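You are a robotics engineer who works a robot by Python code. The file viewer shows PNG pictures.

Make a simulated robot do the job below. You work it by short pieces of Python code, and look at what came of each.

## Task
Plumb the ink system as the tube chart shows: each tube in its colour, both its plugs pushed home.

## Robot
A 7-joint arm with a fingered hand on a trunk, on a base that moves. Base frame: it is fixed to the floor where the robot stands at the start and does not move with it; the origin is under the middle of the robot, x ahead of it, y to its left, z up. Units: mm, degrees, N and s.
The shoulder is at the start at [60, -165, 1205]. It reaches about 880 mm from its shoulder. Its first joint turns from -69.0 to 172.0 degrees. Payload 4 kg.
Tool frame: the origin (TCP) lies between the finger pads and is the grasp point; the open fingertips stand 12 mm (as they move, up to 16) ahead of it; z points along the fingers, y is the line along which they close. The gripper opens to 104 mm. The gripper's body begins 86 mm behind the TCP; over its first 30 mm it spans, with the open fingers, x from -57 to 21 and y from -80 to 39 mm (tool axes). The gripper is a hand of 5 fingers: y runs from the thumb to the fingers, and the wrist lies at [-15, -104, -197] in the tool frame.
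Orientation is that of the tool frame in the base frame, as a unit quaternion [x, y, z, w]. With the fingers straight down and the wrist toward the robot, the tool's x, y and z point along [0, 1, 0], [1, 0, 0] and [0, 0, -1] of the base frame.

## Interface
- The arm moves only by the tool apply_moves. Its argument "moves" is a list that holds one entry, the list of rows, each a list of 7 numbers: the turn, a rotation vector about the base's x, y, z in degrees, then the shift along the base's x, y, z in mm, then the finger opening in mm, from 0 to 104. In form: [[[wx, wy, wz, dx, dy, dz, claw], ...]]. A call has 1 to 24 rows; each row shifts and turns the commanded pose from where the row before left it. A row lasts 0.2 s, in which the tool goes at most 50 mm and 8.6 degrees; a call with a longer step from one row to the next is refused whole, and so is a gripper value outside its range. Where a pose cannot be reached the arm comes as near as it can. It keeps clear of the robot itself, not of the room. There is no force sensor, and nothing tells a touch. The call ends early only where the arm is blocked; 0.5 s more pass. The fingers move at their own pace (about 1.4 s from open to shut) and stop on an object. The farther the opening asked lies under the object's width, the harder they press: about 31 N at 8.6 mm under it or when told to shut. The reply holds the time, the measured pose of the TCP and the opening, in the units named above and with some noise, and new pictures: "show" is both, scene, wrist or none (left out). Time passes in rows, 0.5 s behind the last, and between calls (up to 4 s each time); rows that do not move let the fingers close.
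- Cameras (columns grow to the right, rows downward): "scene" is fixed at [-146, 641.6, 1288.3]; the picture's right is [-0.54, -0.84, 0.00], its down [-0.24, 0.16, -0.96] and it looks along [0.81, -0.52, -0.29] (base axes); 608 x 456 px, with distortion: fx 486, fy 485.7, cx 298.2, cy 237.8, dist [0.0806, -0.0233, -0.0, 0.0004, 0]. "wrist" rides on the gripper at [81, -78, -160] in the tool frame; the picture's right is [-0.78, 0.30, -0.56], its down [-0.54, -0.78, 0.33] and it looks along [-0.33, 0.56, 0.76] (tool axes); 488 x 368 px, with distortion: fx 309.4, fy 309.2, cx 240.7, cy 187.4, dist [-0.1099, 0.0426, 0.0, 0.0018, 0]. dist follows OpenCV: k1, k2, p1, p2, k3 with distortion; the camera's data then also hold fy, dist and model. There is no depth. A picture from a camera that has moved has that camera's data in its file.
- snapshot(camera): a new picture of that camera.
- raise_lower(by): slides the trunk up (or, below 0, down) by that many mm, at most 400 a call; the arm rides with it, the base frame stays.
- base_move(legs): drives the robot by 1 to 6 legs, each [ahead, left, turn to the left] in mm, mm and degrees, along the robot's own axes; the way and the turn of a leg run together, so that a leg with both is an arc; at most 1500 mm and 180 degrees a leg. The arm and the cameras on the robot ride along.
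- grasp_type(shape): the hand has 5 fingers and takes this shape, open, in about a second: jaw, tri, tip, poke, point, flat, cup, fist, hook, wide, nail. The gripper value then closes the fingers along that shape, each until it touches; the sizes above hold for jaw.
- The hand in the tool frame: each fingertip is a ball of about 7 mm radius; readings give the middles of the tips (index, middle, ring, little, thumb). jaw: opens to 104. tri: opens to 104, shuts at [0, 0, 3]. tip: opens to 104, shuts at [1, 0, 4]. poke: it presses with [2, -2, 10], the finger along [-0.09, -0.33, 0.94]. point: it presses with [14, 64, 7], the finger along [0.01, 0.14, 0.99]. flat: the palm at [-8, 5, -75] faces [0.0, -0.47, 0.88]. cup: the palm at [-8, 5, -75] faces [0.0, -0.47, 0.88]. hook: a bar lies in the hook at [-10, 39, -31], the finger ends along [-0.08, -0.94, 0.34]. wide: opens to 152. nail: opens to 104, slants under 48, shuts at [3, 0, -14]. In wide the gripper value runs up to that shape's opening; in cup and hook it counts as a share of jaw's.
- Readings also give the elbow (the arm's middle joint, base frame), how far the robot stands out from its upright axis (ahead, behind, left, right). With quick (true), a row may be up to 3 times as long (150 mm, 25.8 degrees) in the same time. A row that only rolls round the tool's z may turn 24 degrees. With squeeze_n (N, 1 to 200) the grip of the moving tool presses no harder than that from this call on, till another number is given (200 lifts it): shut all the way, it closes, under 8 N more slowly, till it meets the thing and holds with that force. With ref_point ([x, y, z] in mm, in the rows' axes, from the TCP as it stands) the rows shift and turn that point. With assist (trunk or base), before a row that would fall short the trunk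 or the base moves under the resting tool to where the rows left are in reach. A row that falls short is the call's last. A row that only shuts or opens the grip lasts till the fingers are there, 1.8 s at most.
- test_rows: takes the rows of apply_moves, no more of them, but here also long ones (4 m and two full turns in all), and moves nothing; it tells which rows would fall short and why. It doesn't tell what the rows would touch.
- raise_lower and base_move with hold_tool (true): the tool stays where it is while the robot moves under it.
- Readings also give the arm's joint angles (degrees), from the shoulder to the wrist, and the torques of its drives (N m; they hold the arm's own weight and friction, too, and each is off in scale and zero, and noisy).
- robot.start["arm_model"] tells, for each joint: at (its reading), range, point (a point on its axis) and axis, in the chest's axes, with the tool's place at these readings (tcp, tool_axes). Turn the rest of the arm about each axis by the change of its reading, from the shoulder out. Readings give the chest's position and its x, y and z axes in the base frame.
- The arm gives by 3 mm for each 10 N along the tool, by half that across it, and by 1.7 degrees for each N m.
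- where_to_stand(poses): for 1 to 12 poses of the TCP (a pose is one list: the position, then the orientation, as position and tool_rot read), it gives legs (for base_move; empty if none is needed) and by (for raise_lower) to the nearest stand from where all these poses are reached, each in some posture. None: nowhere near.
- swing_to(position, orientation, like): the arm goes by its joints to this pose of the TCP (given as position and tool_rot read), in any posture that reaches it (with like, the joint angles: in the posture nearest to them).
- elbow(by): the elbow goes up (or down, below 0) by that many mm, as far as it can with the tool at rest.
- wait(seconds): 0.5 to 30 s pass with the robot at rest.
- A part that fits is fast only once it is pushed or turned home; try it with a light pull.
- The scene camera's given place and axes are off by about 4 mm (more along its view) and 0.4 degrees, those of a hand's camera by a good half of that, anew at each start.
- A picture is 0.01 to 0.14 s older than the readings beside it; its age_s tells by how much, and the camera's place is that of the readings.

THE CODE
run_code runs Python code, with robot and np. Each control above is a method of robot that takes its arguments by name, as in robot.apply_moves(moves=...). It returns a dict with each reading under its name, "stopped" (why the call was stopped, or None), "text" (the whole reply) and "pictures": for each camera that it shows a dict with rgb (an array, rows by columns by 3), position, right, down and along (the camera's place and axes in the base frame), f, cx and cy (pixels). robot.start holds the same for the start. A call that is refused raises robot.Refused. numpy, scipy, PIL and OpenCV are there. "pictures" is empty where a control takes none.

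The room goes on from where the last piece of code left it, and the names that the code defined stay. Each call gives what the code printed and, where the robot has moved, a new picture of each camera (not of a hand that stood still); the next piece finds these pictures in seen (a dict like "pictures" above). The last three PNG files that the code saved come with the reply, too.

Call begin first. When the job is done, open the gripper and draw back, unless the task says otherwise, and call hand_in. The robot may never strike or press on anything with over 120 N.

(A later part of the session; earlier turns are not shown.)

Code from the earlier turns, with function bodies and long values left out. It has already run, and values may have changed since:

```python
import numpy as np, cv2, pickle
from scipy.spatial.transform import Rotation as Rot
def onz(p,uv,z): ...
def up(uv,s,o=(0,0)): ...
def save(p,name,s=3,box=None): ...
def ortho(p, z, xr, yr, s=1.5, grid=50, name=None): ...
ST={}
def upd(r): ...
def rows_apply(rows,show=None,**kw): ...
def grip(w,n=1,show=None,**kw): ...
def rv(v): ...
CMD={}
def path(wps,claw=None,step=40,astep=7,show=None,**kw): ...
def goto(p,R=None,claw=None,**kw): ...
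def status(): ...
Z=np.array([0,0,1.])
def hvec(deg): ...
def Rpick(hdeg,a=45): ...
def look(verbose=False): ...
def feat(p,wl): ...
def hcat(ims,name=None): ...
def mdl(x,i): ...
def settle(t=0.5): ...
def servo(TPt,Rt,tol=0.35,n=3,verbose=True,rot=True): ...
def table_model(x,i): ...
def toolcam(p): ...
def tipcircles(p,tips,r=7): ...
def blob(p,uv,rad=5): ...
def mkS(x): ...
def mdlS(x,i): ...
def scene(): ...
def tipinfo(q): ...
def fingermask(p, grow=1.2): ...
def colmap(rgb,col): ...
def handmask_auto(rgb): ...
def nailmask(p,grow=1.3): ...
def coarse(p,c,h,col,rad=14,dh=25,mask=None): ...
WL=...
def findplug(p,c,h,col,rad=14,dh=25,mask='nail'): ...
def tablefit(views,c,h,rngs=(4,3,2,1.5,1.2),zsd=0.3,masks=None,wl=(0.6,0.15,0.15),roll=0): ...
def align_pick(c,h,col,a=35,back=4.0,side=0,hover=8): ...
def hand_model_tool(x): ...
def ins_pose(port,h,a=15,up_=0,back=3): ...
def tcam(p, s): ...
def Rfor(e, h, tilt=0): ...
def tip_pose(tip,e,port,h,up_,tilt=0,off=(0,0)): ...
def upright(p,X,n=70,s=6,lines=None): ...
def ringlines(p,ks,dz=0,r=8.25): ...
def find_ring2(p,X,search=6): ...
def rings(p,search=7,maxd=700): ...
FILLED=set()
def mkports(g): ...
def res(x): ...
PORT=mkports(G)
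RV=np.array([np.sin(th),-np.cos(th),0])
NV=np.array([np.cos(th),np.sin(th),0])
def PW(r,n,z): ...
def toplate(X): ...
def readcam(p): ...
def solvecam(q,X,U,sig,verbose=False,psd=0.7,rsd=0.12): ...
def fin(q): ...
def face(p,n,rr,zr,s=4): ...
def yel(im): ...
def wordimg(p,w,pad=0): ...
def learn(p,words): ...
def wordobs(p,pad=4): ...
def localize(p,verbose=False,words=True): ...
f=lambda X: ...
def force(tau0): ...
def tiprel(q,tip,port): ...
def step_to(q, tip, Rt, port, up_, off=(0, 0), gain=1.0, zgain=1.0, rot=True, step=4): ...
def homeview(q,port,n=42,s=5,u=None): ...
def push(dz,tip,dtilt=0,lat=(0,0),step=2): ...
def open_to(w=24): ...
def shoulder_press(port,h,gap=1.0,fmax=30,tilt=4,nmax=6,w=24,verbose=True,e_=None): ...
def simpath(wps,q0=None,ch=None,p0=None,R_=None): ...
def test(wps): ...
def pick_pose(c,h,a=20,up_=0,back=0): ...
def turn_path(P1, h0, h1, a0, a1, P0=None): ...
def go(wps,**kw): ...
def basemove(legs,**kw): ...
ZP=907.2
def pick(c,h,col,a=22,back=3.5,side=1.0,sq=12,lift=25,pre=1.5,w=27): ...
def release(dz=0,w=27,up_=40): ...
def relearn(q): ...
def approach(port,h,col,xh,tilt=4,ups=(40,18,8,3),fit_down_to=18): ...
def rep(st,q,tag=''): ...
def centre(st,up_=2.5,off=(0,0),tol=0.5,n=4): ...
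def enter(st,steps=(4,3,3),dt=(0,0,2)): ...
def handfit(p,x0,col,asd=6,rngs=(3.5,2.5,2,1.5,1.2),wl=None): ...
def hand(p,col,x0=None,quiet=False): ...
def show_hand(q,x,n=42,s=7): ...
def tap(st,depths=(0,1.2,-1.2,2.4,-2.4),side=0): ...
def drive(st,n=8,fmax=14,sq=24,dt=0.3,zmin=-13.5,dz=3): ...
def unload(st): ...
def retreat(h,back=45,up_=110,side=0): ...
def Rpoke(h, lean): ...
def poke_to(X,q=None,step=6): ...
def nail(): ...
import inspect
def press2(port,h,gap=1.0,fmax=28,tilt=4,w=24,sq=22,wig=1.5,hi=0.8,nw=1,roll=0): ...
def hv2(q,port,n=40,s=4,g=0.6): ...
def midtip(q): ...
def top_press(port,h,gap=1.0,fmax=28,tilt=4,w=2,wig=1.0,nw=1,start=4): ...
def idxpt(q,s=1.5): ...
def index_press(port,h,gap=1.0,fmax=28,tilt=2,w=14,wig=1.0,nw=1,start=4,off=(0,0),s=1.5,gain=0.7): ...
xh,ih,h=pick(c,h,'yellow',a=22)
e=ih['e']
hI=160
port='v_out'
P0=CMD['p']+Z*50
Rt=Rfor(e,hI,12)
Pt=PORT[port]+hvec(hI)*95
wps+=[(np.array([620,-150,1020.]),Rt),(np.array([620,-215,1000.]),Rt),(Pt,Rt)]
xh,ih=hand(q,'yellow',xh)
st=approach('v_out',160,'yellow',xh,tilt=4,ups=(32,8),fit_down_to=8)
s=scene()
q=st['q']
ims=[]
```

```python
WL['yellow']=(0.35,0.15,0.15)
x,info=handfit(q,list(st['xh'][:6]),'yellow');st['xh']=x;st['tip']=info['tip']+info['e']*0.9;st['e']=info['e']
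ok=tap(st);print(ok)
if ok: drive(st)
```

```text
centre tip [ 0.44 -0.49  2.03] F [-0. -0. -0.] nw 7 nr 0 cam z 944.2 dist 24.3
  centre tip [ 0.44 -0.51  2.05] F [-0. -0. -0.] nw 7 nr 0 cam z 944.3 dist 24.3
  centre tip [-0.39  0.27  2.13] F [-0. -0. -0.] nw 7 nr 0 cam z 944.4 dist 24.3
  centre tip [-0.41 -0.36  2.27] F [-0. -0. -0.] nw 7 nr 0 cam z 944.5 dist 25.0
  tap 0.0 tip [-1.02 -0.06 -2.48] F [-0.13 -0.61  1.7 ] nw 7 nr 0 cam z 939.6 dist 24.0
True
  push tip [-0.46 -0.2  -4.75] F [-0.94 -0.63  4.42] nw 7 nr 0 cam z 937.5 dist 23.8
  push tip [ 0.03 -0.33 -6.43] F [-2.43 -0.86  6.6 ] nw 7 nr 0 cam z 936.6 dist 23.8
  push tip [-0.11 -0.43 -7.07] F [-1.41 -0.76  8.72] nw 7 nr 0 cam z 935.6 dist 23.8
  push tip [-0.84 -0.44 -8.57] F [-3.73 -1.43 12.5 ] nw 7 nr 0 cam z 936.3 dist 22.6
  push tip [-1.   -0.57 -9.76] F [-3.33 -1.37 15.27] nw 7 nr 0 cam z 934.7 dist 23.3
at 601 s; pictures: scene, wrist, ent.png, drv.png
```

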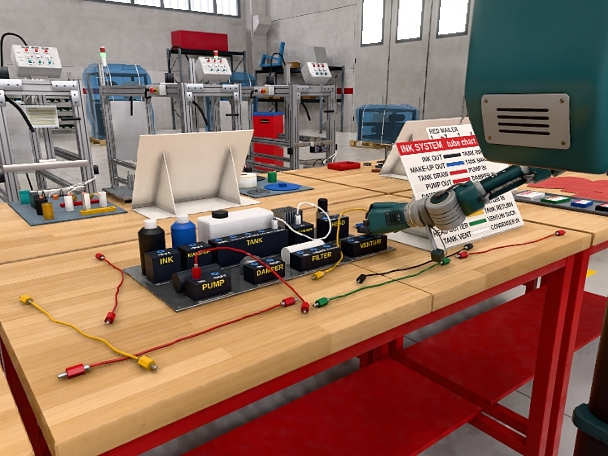

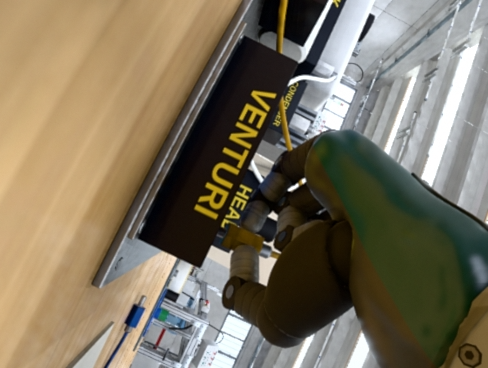

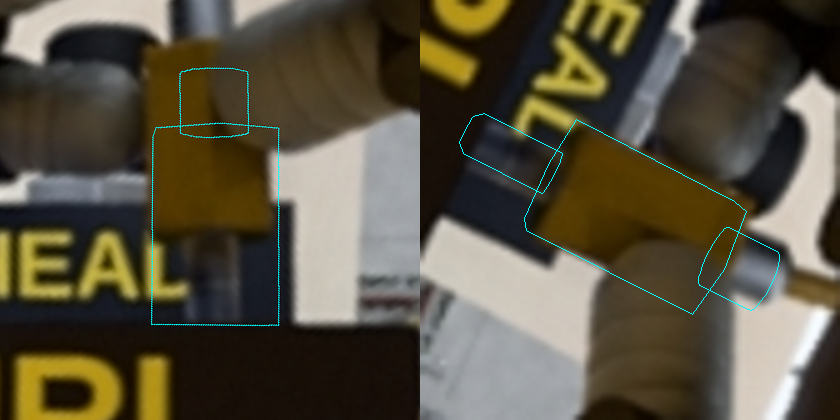

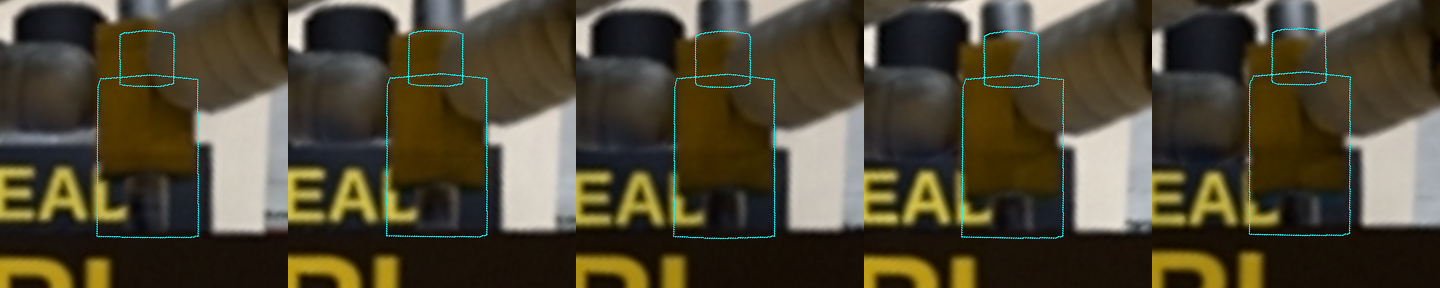

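```python
src='''
def press3(port,h,gap=1.0,fmax=28,tilt=4,w=24,sq=16,wig=1.0,hi=0.0,nw=1,roll=-8,gain=0.6,off=(0,0)):
    a=np.radians(14);e_=np.array([np.cos(a),0,np.sin(a)])
    Rt=rv(hvec(h)*np.radians(roll))@Rfor(e_,h,tilt);m=np.array([3.6,0.0,-14.8])
    tgt=PORT[port]+Z*(gap+22.2+7.2+hi)+RV*off[0]+NV*off[1];P_=tgt-Rt@m
    q=look();d=P_-q['TP'];wv=Rot.from_matrix(Rt@q['TR'].T).as_rotvec()
    if np.linalg.norm(d[:2])>12: goto(CMD['p']+Z*d[2],rv(wv)@CMD['R'],step=6);q=look();d=P_-q['TP'];wv*=0
    goto(CMD['p']+d,rv(wv)@CMD['R'],step=6,astep=3);settle(0.5);q=look()
    for i in range(3):
        d=tgt-(q['TP']+q['TR']@m)
        if np.linalg.norm(d)<0.7: break
        goto(CMD['p']+d*0.8,step=5);settle(0.5);q=look()
    tau0=np.array(ST['joint torques']);ims=[hv2(q,port)];c0=CMD['p'].copy();z0=c0[2]
    def rp(tag,q):
        F=force(tau0);t=q['tips'];f=lambda X: toplate(q['TP']+q['TR']@X)-toplate(PORT[port])
        print('  ',tag,'idx',f(t[0]),'thb',f(t[4]),'F',F,'nw',q['nw'],'cmd',(toplate(CMD['p'])-toplate(c0))[:2]);return F
    rows_apply([[0]*6+[x] for x in (18,12,6,0,0,0)],squeeze_n=sq);q=look();ims.append(hv2(q,port));F=rp('shut',q)
    lat=lambda q:(tgt-midtip(q))*[1,1,0]
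    bad=lambda q: np.linalg.norm(lat(q))>4.5 or (midtip(q)-PORT[port])[2]<22
    def down(q,F):
        for i in range(9):
            if F[2]>fmax-2.5 or bad(q): break
            goto(CMD['p']+lat(q)*gain-Z*min(6,max(2.5,(fmax-F[2])*0.55)),step=2.5);q=look();F=rp('dz %.1f'%(CMD['p'][2]-z0),q)
            if 8<F[2]<20 and len(ims)<3: ims.append(hv2(q,port))
        return q,F
    q,F=down(q,F);ims.append(hv2(q,port))
    for k in range(0 if bad(q) else nw):
        c=CMD['p']+lat(q)*gain;A=hvec(h);B=np.cross(A,Z)
        path([(c+d*wig,CMD['R']) for d in (A,B,-A,-B,A,B,-A,-B,0*A)]);q=look();F=rp('wiggled',q)
        if F[2]<fmax-4: q,F=down(q,F)
        ims.append(hv2(q,port))
    goto(np.r_[c0[:2],CMD['p'][2]+F[2]*0.65],step=5)
    open_to(w);goto(c0+Z*3,step=5);settle(0.5)
    q=look();ims.append(hv2(q,port));hcat(ims,'prs.png');hcat([hv2(q,port,30,9),upright(q,PORT[port]+Z*16,30,9,[])],'hv.png')
    return q
'''
open('lib32.py','w').write(src);exec(src)
unload(st)
q=press3('v_out',160,5.5)
```

```text
shut idx [-7.96  3.26 36.19] thb [ 7.45 -3.89 36.37] F [0.48 0.19 2.15] nw 8 cmd [0. 0.]
   dz -6.0 idx [-7.01  4.68 34.6 ] thb [ 9.7  -2.03 35.35] F [-0.33  0.89  9.37] nw 7 cmd [0.15 0.19]
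   dz -12.0 idx [-7.2   5.77 31.81] thb [ 6.18 -1.51 33.52] F [-0.44 -0.13 14.99] nw 5 cmd [-0.65 -0.61]
   dz -18.0 idx [-7.4   6.09 31.4 ] thb [ 5.99 -1.19 33.04] F [ 1.6   0.62 23.08] nw 5 cmd [-0.35 -1.89]
   dz -20.7 idx [-7.62  5.75 30.93] thb [ 5.77 -1.55 32.54] F [ 3.14  0.78 25.3 ] nw 5 cmd [ 0.07 -3.36]
   dz -23.2 idx [-8.19  3.53 27.5 ] thb [ 6.19 -3.69 28.82] F [ 5.33  2.6  22.17] nw 5 cmd [ 0.63 -4.62]
   dz -26.4 idx [-7.7   3.28 27.35] thb [ 6.67 -3.98 28.6 ] F [ 2.63  2.49 28.91] nw 5 cmd [ 1.22 -4.57]
   wiggled idx [-7.83  2.32 26.87] thb [ 7.06 -4.91 28.5 ] F [ 4.53  2.17 27.81] nw 5 cmd [ 1.53 -4.36]
at 620 s; pictures: scene, wrist, prs.png, hv.png
```

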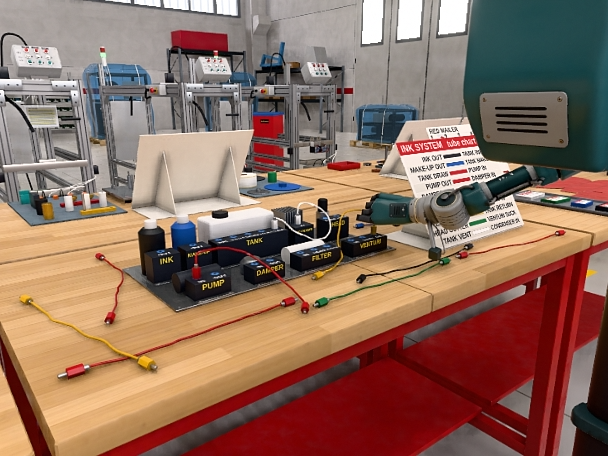

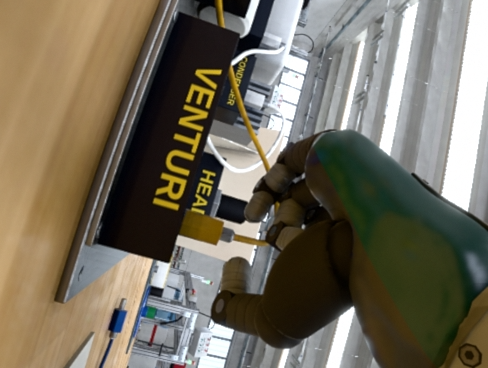

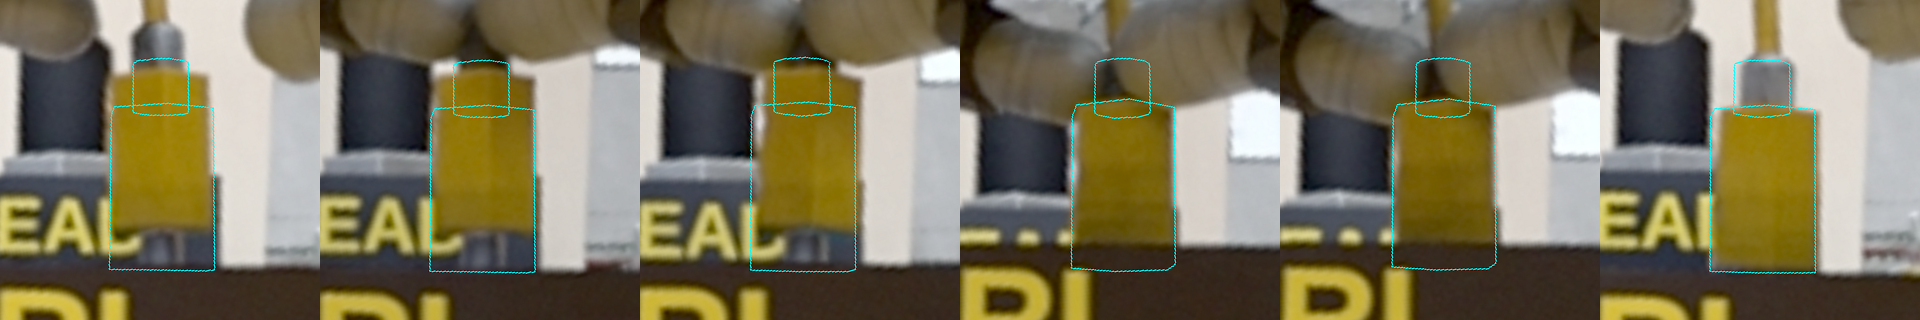

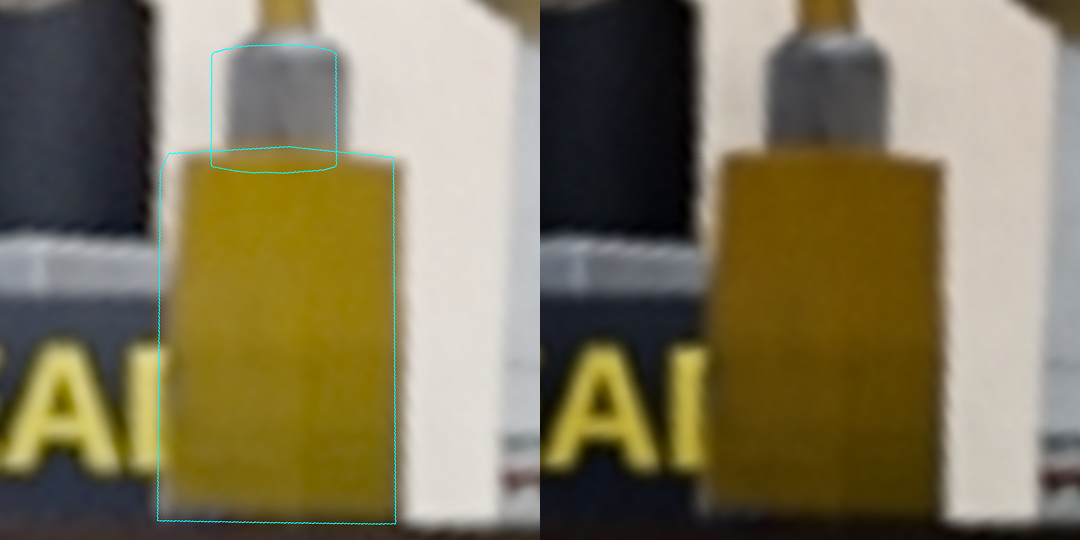

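```python
FILLED.add('v_out')
retreat(160,60,side=15);grip(27,2)
s=scene();c=onz(s,up((397,543),4,(220,140)),ZP);t=onz(s,up((373,556),4,(220,140)),ZP);print(c,np.degrees(np.arctan2(*(t-c)[[1,0]])))
P0=np.array([640,-60,1080.])
Ph,Rh=pick_pose(c,140,22,70)
wps=[(P0,Rpick(160,22)),(Ph+Z*50,Rh),(Ph,Rh)]
print(simpath(wps));go(wps,step=35,astep=8);settle(0.5)
q=look(True);save(q,'w.png',2);status()
ortho(q,ZP,(560,760),(-60,200),3,20,'o.png')
s=scene(); save(s,'s.png',4,(220,140,500,340))
```

```text
[668.24  63.03 907.2 ] 111.88778264019895
(True, array([  77.,   32., -108.,   88.,  104.,  -26.,   -2.]), 16, 'elbow z', 1260)
rings ['mu_out', 't_ink', 't_mu', 't_draw', 't_ret', 'p_out', 'd_out'] words {} corr [-0.2   0.02  0.83 -0.09 -0.01 -0.04] res 0.1 sd [0.18 0.17 0.28]
pos [669.6, 64.2, 964.3] err [ 3.69 -0.52  1.69] [-0.04 -0.13 -0.39] q [76.4, 32.6, -107.5, 88.4, 102.0, -26.3, -0.1] open 26.3 base [157.1, 21.4, -0.3] chest [162.4, 21.8, 1358.4]
at 630 s; pictures: scene, wrist, w.png, o.png, s.png
```

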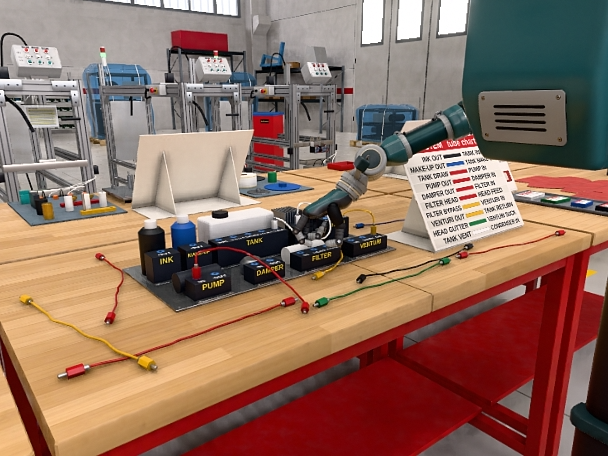

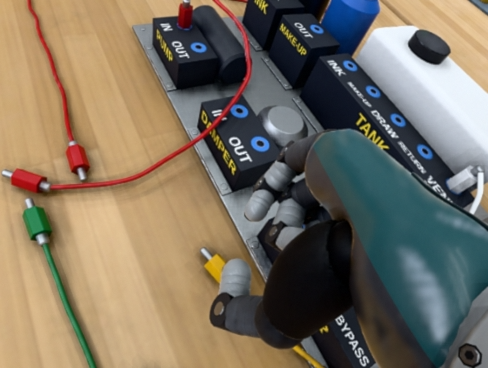

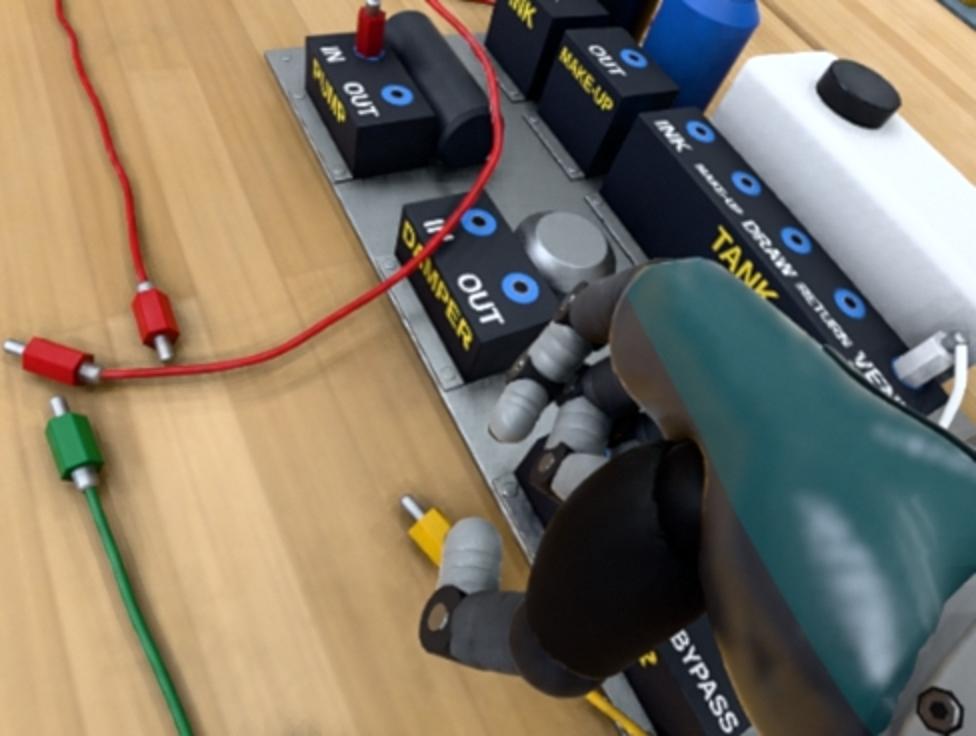

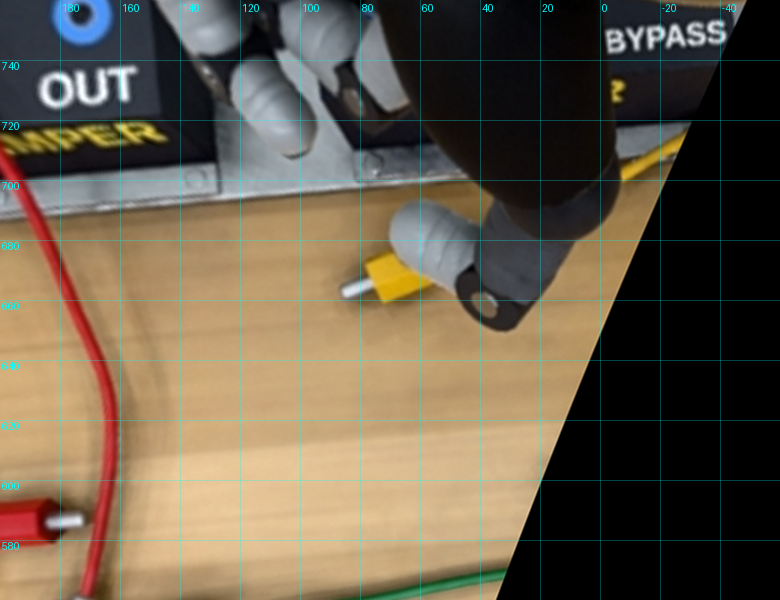

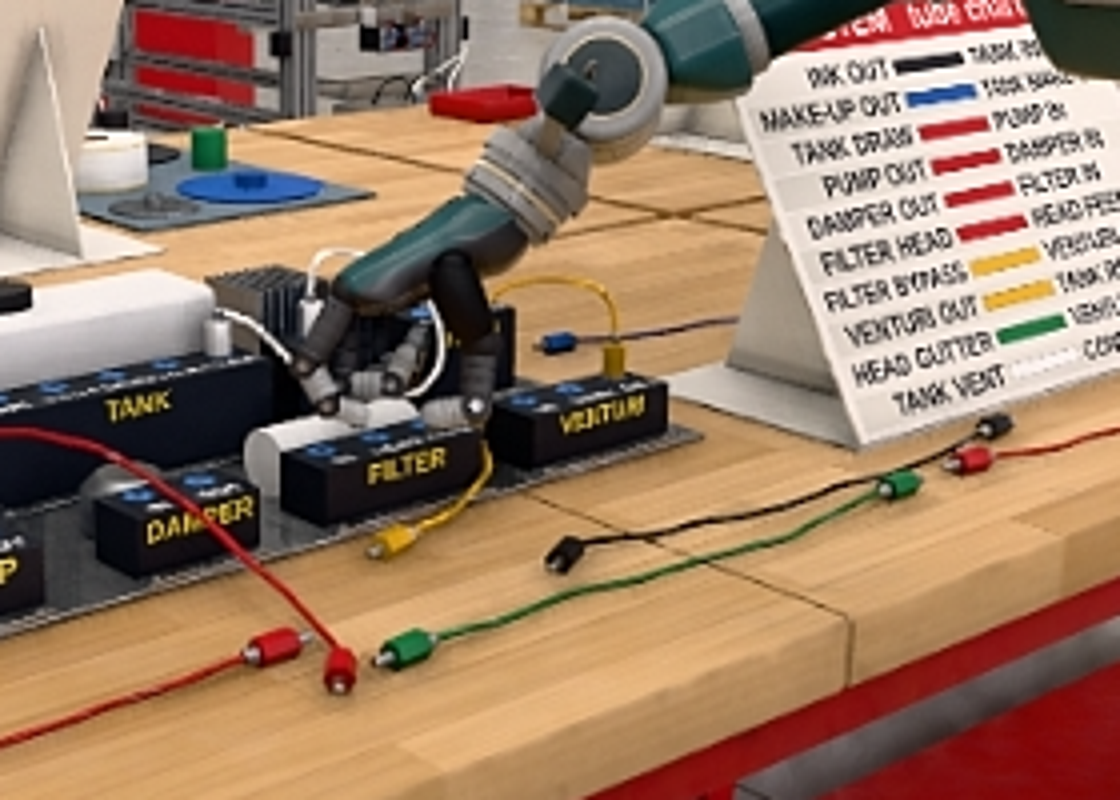

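```python
import dis
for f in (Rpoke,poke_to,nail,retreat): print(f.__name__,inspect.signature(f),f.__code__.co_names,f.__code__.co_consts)
goto(CMD['p']+Z*50,step=25)
r=upd(robot.grasp_type(shape='poke'));print(ST['fingertips'],ST['opening'])
Rk=Rpoke(100,[0.05,0.2,-1]);print(Rk, Rk@[-0.09,-0.33,0.94])
for t in ST['fingertips']: print(Rk@(np.array(t)-ST['fingertips'][0]))
```

```text
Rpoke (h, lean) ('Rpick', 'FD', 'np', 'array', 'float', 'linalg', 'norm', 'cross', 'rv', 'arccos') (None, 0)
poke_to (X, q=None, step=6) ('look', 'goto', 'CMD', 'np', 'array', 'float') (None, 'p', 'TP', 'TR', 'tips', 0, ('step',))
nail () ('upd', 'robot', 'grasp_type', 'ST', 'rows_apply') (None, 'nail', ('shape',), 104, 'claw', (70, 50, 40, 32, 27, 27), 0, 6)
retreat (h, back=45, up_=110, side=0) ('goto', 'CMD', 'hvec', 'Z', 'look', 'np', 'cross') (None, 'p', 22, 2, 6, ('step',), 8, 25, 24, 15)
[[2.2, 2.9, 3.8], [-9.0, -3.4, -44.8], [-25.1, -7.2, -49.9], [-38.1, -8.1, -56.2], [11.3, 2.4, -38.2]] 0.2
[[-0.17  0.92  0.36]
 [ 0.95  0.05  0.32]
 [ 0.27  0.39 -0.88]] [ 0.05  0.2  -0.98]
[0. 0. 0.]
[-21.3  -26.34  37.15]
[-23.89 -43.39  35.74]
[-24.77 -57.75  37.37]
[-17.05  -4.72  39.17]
at 632 s; pictures: scene, wrist
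```

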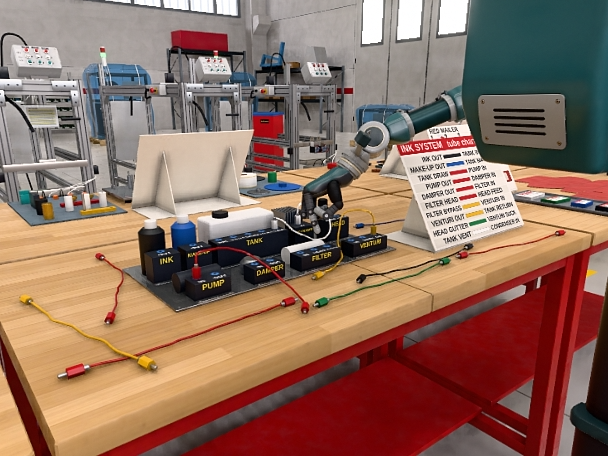

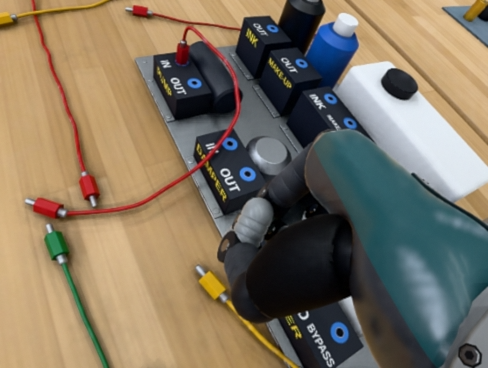

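```python
q=look();c,h,info=findplug(q,[669,66],112,'yellow',mask=None)
Rk=Rpoke(100,[0.15,0.2,-1]);tip=np.array(ST['fingertips'][0])
X0=np.array([c[0]+18,c[1]+3,960.])
go([(X0+Z*25-Rk@tip,Rk)],step=25);settle(0.5)
poke_to(X0-Z*25);q=look();print(q['TP']+q['TR']@q['tips'][0]);save(q,'w0.png',2)
tau0=np.array(ST['joint torques'])
poke_to([X0[0],X0[1],911.5]);q=look();print(q['TP']+q['TR']@q['tips'][0],force(tau0))
poke_to([X0[0]-42,X0[1]-8,911]);q=look();print(q['TP']+q['TR']@q['tips'][0],force(tau0));save(q,'w1.png',2)
goto(CMD['p']+[5,0,0],step=8);goto(CMD['p']+Z*90,step=25);nail()
go([pick_pose(c-[36,8,0],115,22,45)],step=25);settle(0.5);q=look();save(q,'w2.png',2)
```

```text
plug [669.97  64.53 907.2  110.85   0.    11.6 ] coarse [669.55  64.84] 107 score 0.72 n 101 med 0.12 rings 7
[688.41  67.13 933.93]
[687.85  68.72 910.57] [-1.26 -1.04  0.8 ]
[646.5   59.91 912.52] [ 3.23  2.   -1.11]
at 650 s; pictures: scene, wrist, w0.png, w1.png, w2.png
```

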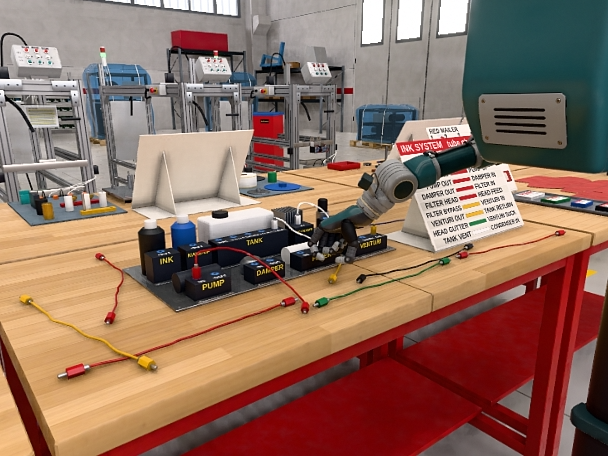

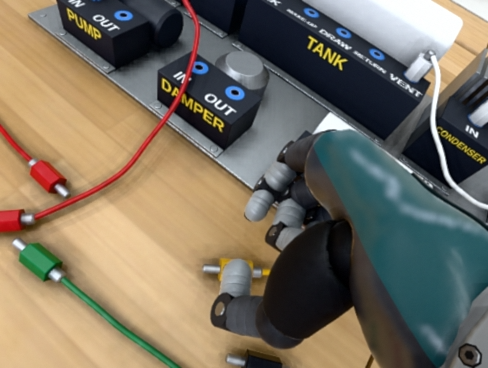

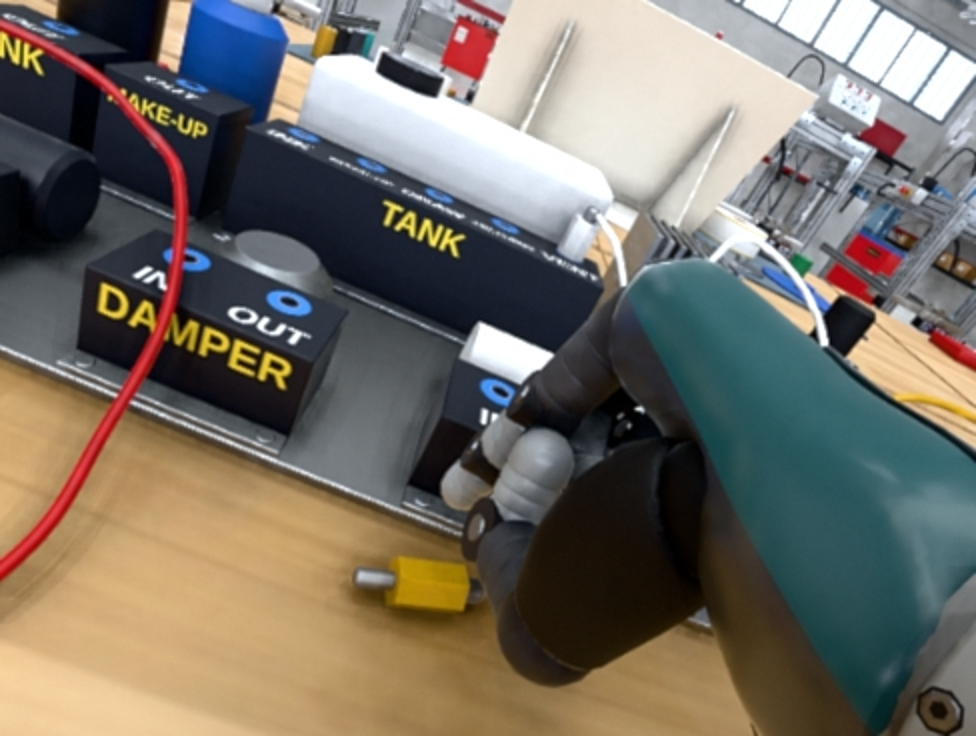

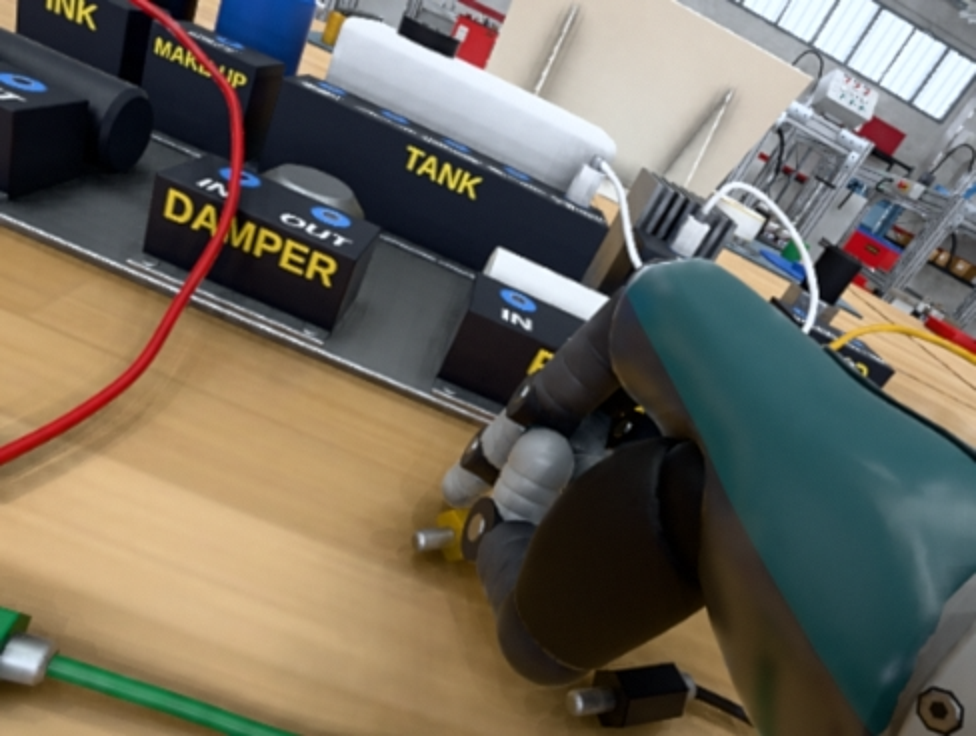

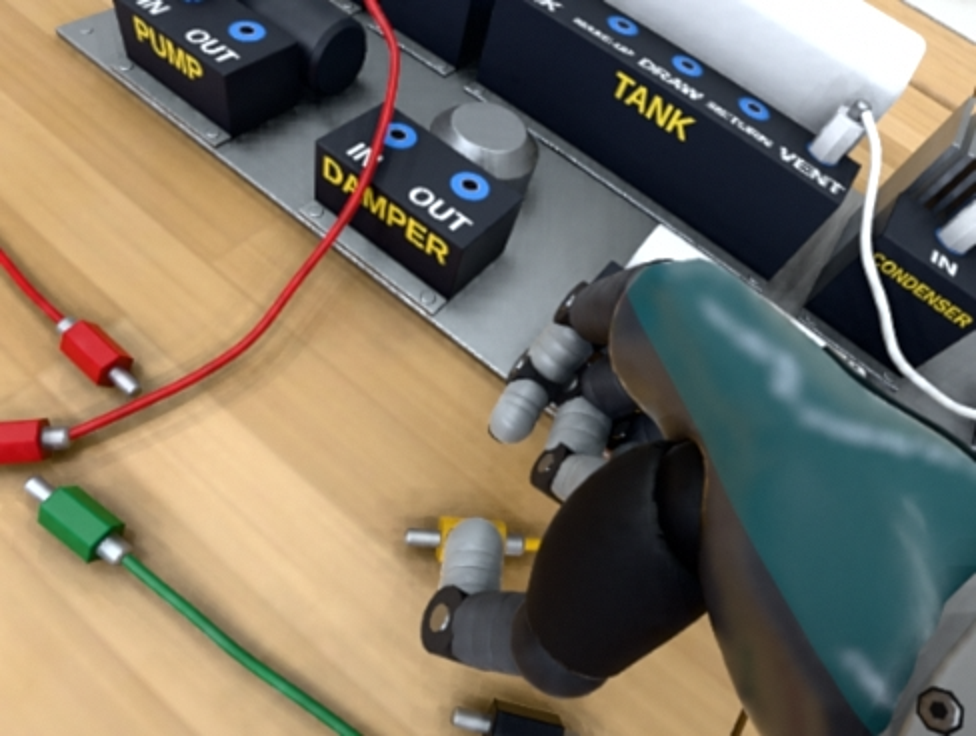

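```python
c=onz(q,(237,269),ZP);print(c,'black tip',onz(q,(228,358),ZP))
go([pick_pose(c,135,22,20,3.5)],step=15);settle(0.5)
xh,ih,h=pick(c,135,'yellow',a=22);status()
```

```text
[638.23  49.87 907.2 ] black tip [592.36  15.94 907.2 ]
 plug [636.68  50.5  907.18 131.51   0.01   3.02] coarse [636.48  50.62] 130 score 0.57 n 130 med 0.10 rings 4
 plug [637.35  50.71 905.36 131.65  -0.07   0.04] coarse [636.68  50.5 ] 131.5103633107973 score 0.70 n 146 med 0.12 rings 3
 down: e [-0.25 -0.66 -0.34] F [-3.12 -1.1   6.24]
 shut: open 13.0 idx [  2.8  13.1 -14.3] thb [  3.3 -13.4 -17.2] dist 26.7
 lifted: open 10.2 idx [  3.2  11.9 -14.1] thb [  3.1 -12.9 -15.2] dist 24.8
 hand: c [ 6.56 -0.14 -9.53] ang [20.14  2.54  2.29] s 0.999 tip [27.78  0.87 -1.75] near [ -0.29 -10.73] ymid -0.5 n 110 med 0.09 cost 17
pos [639.4, 49.1, 916.1] err [4.62 0.03 1.1 ] [-0.02  0.11 -0.53] q [76.0, 34.2, -117.2, 93.9, 74.8, -14.4, 31.9] open 10.2 base [157.1, 21.4, -0.3] chest [161.7, 19.7, 1354.5]
at 658 s; pictures: scene, wrist, pick.png
```

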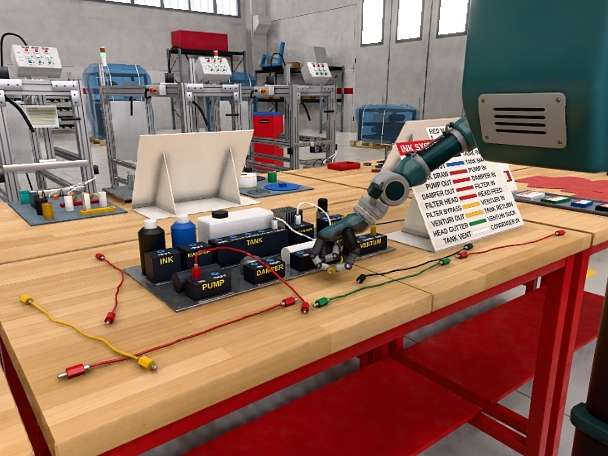

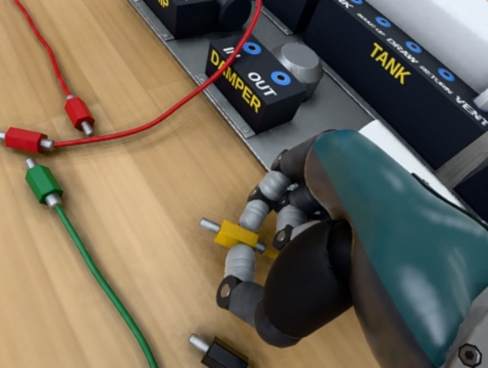

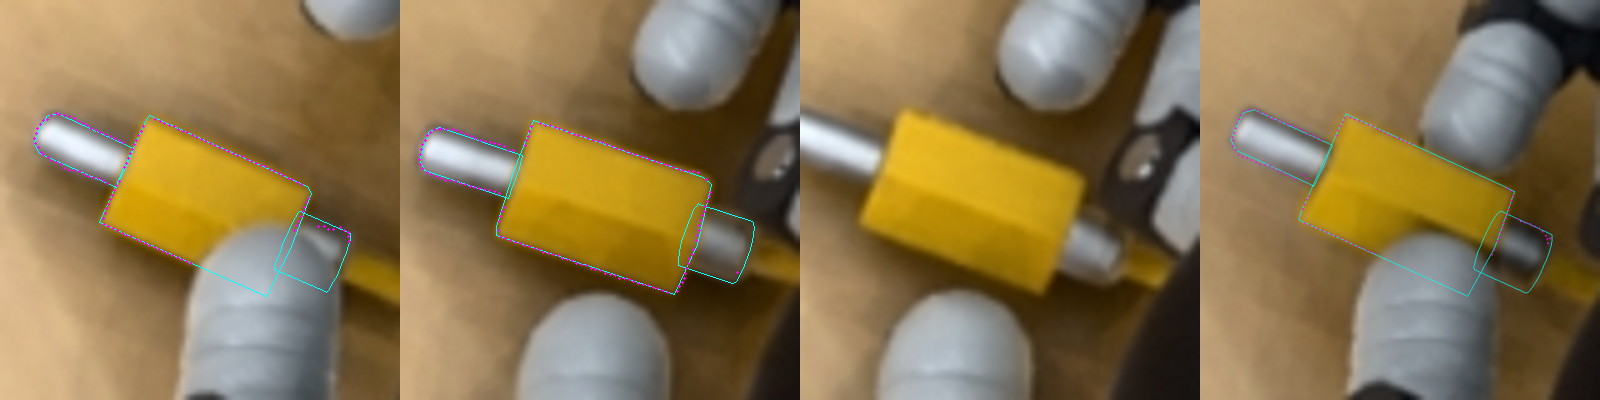

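```python
grip(0,2,squeeze_n=18)
e=ih['e'];hI=160;port='t_ret'
P0=CMD['p']+Z*70
Rt=Rfor(e,hI,12);Pt=PORT[port]+hvec(hI)*70;Pt[2]=1055
wps=[(P0,CMD['R']),(np.array([670,40,1040.]),Rpick(150,30)),(np.array([720,60,1060.]),Rt),(Pt,Rt)]
print(simpath(wps))
go(wps,step=25,astep=6)
q=look(True);xh,ih=hand(q,'yellow',xh);show_hand(q,xh).save('h.png');status()
s=scene(); save(s,'s.png',4,(220,140,500,340))
```

```text
(True, array([  87.,   12., -117.,   90.,   10.,  -51.,   34.]), 27, 'elbow z', 1294)
rings ['mu_out', 't_ink', 't_mu', 't_draw', 't_ret', 'd_out'] words {} corr [ 0.31 -0.97 -0.37  0.05  0.05 -0.08] res 0.1 sd [0.11 0.11 0.16]
 hand: c [ 7.29 -0.59 -9.83] ang [9.   1.39 3.87] s 0.996 tip [29.55 -0.04 -6.31] near [ -0.68 -10.47] ymid 0.0 n 106 med 0.08 cost 12
pos [813.3, 117.6, 1054.4] err [ 3.16  1.54 -0.6 ] [ 0.34 -0.29 -0.1 ] q [83.9, 13.5, -112.7, 89.7, 9.0, -51.5, 29.7] open 9.4 base [157.1, 21.4, -0.3] chest [162.5, 21.5, 1353.2]
at 665 s; pictures: scene, wrist, h.png, s.png
```

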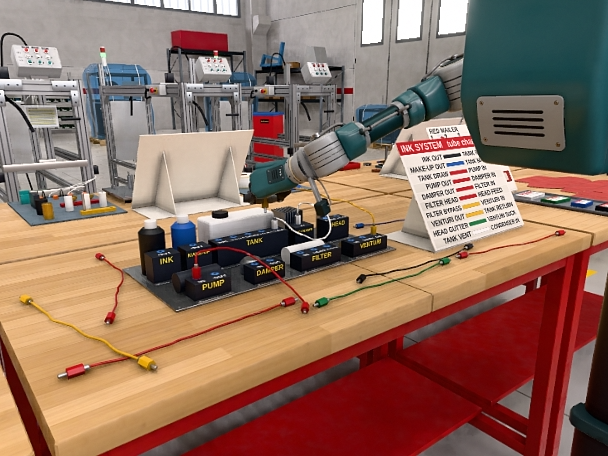

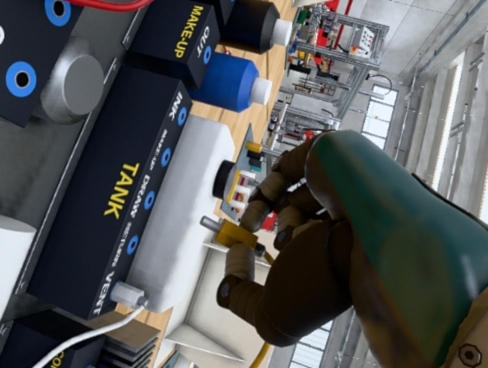

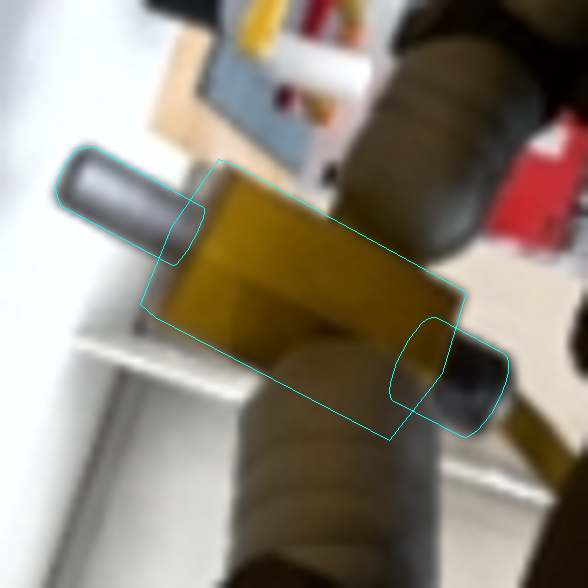

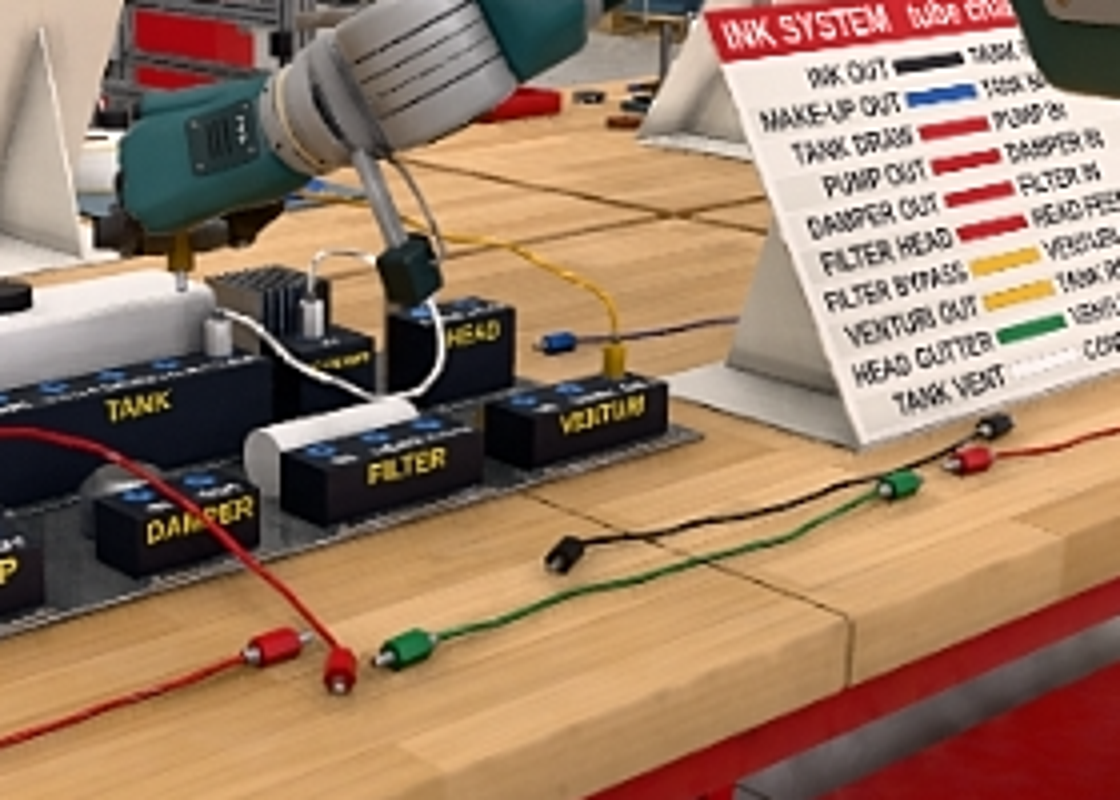

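```python
st=approach('t_ret',160,'yellow',xh,tilt=7,ups=(32,8),fit_down_to=8)
save(st['q'],'w.png',2); s=scene(); save(s,'s.png',4,(220,140,500,340))
```

```text
relearnt TANK 0.55 cc 0.993
 hand: c [ 6.7  -0.55 -9.63] ang [13.53  3.24  3.13] s 0.982 tip [28.3   0.71 -4.43] near [ -0.75 -10.45] ymid 0.0 n 92 med 0.08 cost 10
 up 32 tip [ 0.71  2.97 34.51] nr 3 nw 3 corr [ 0.53 -0.5  -0.3 ] sd [0.2  0.1  0.08] cam [248.19 -39.53 994.76]
 hand: c [ 7.42 -0.72 -9.76] ang [10.33  2.24  2.47] s 1.004 tip [29.77  0.16 -5.68] near [ -0.89 -10.51] ymid -0.1 n 76 med 0.07 cost 10
 up 8 tip [-0.61 -3.05  7.07] nr 2 nw 3 corr [ 0.55 -0.82  0.25] sd [0.28 0.11 0.08] cam [247.26 -43.59 982.53]
at 671 s; pictures: scene, wrist, app.png, w.png, s.png
```

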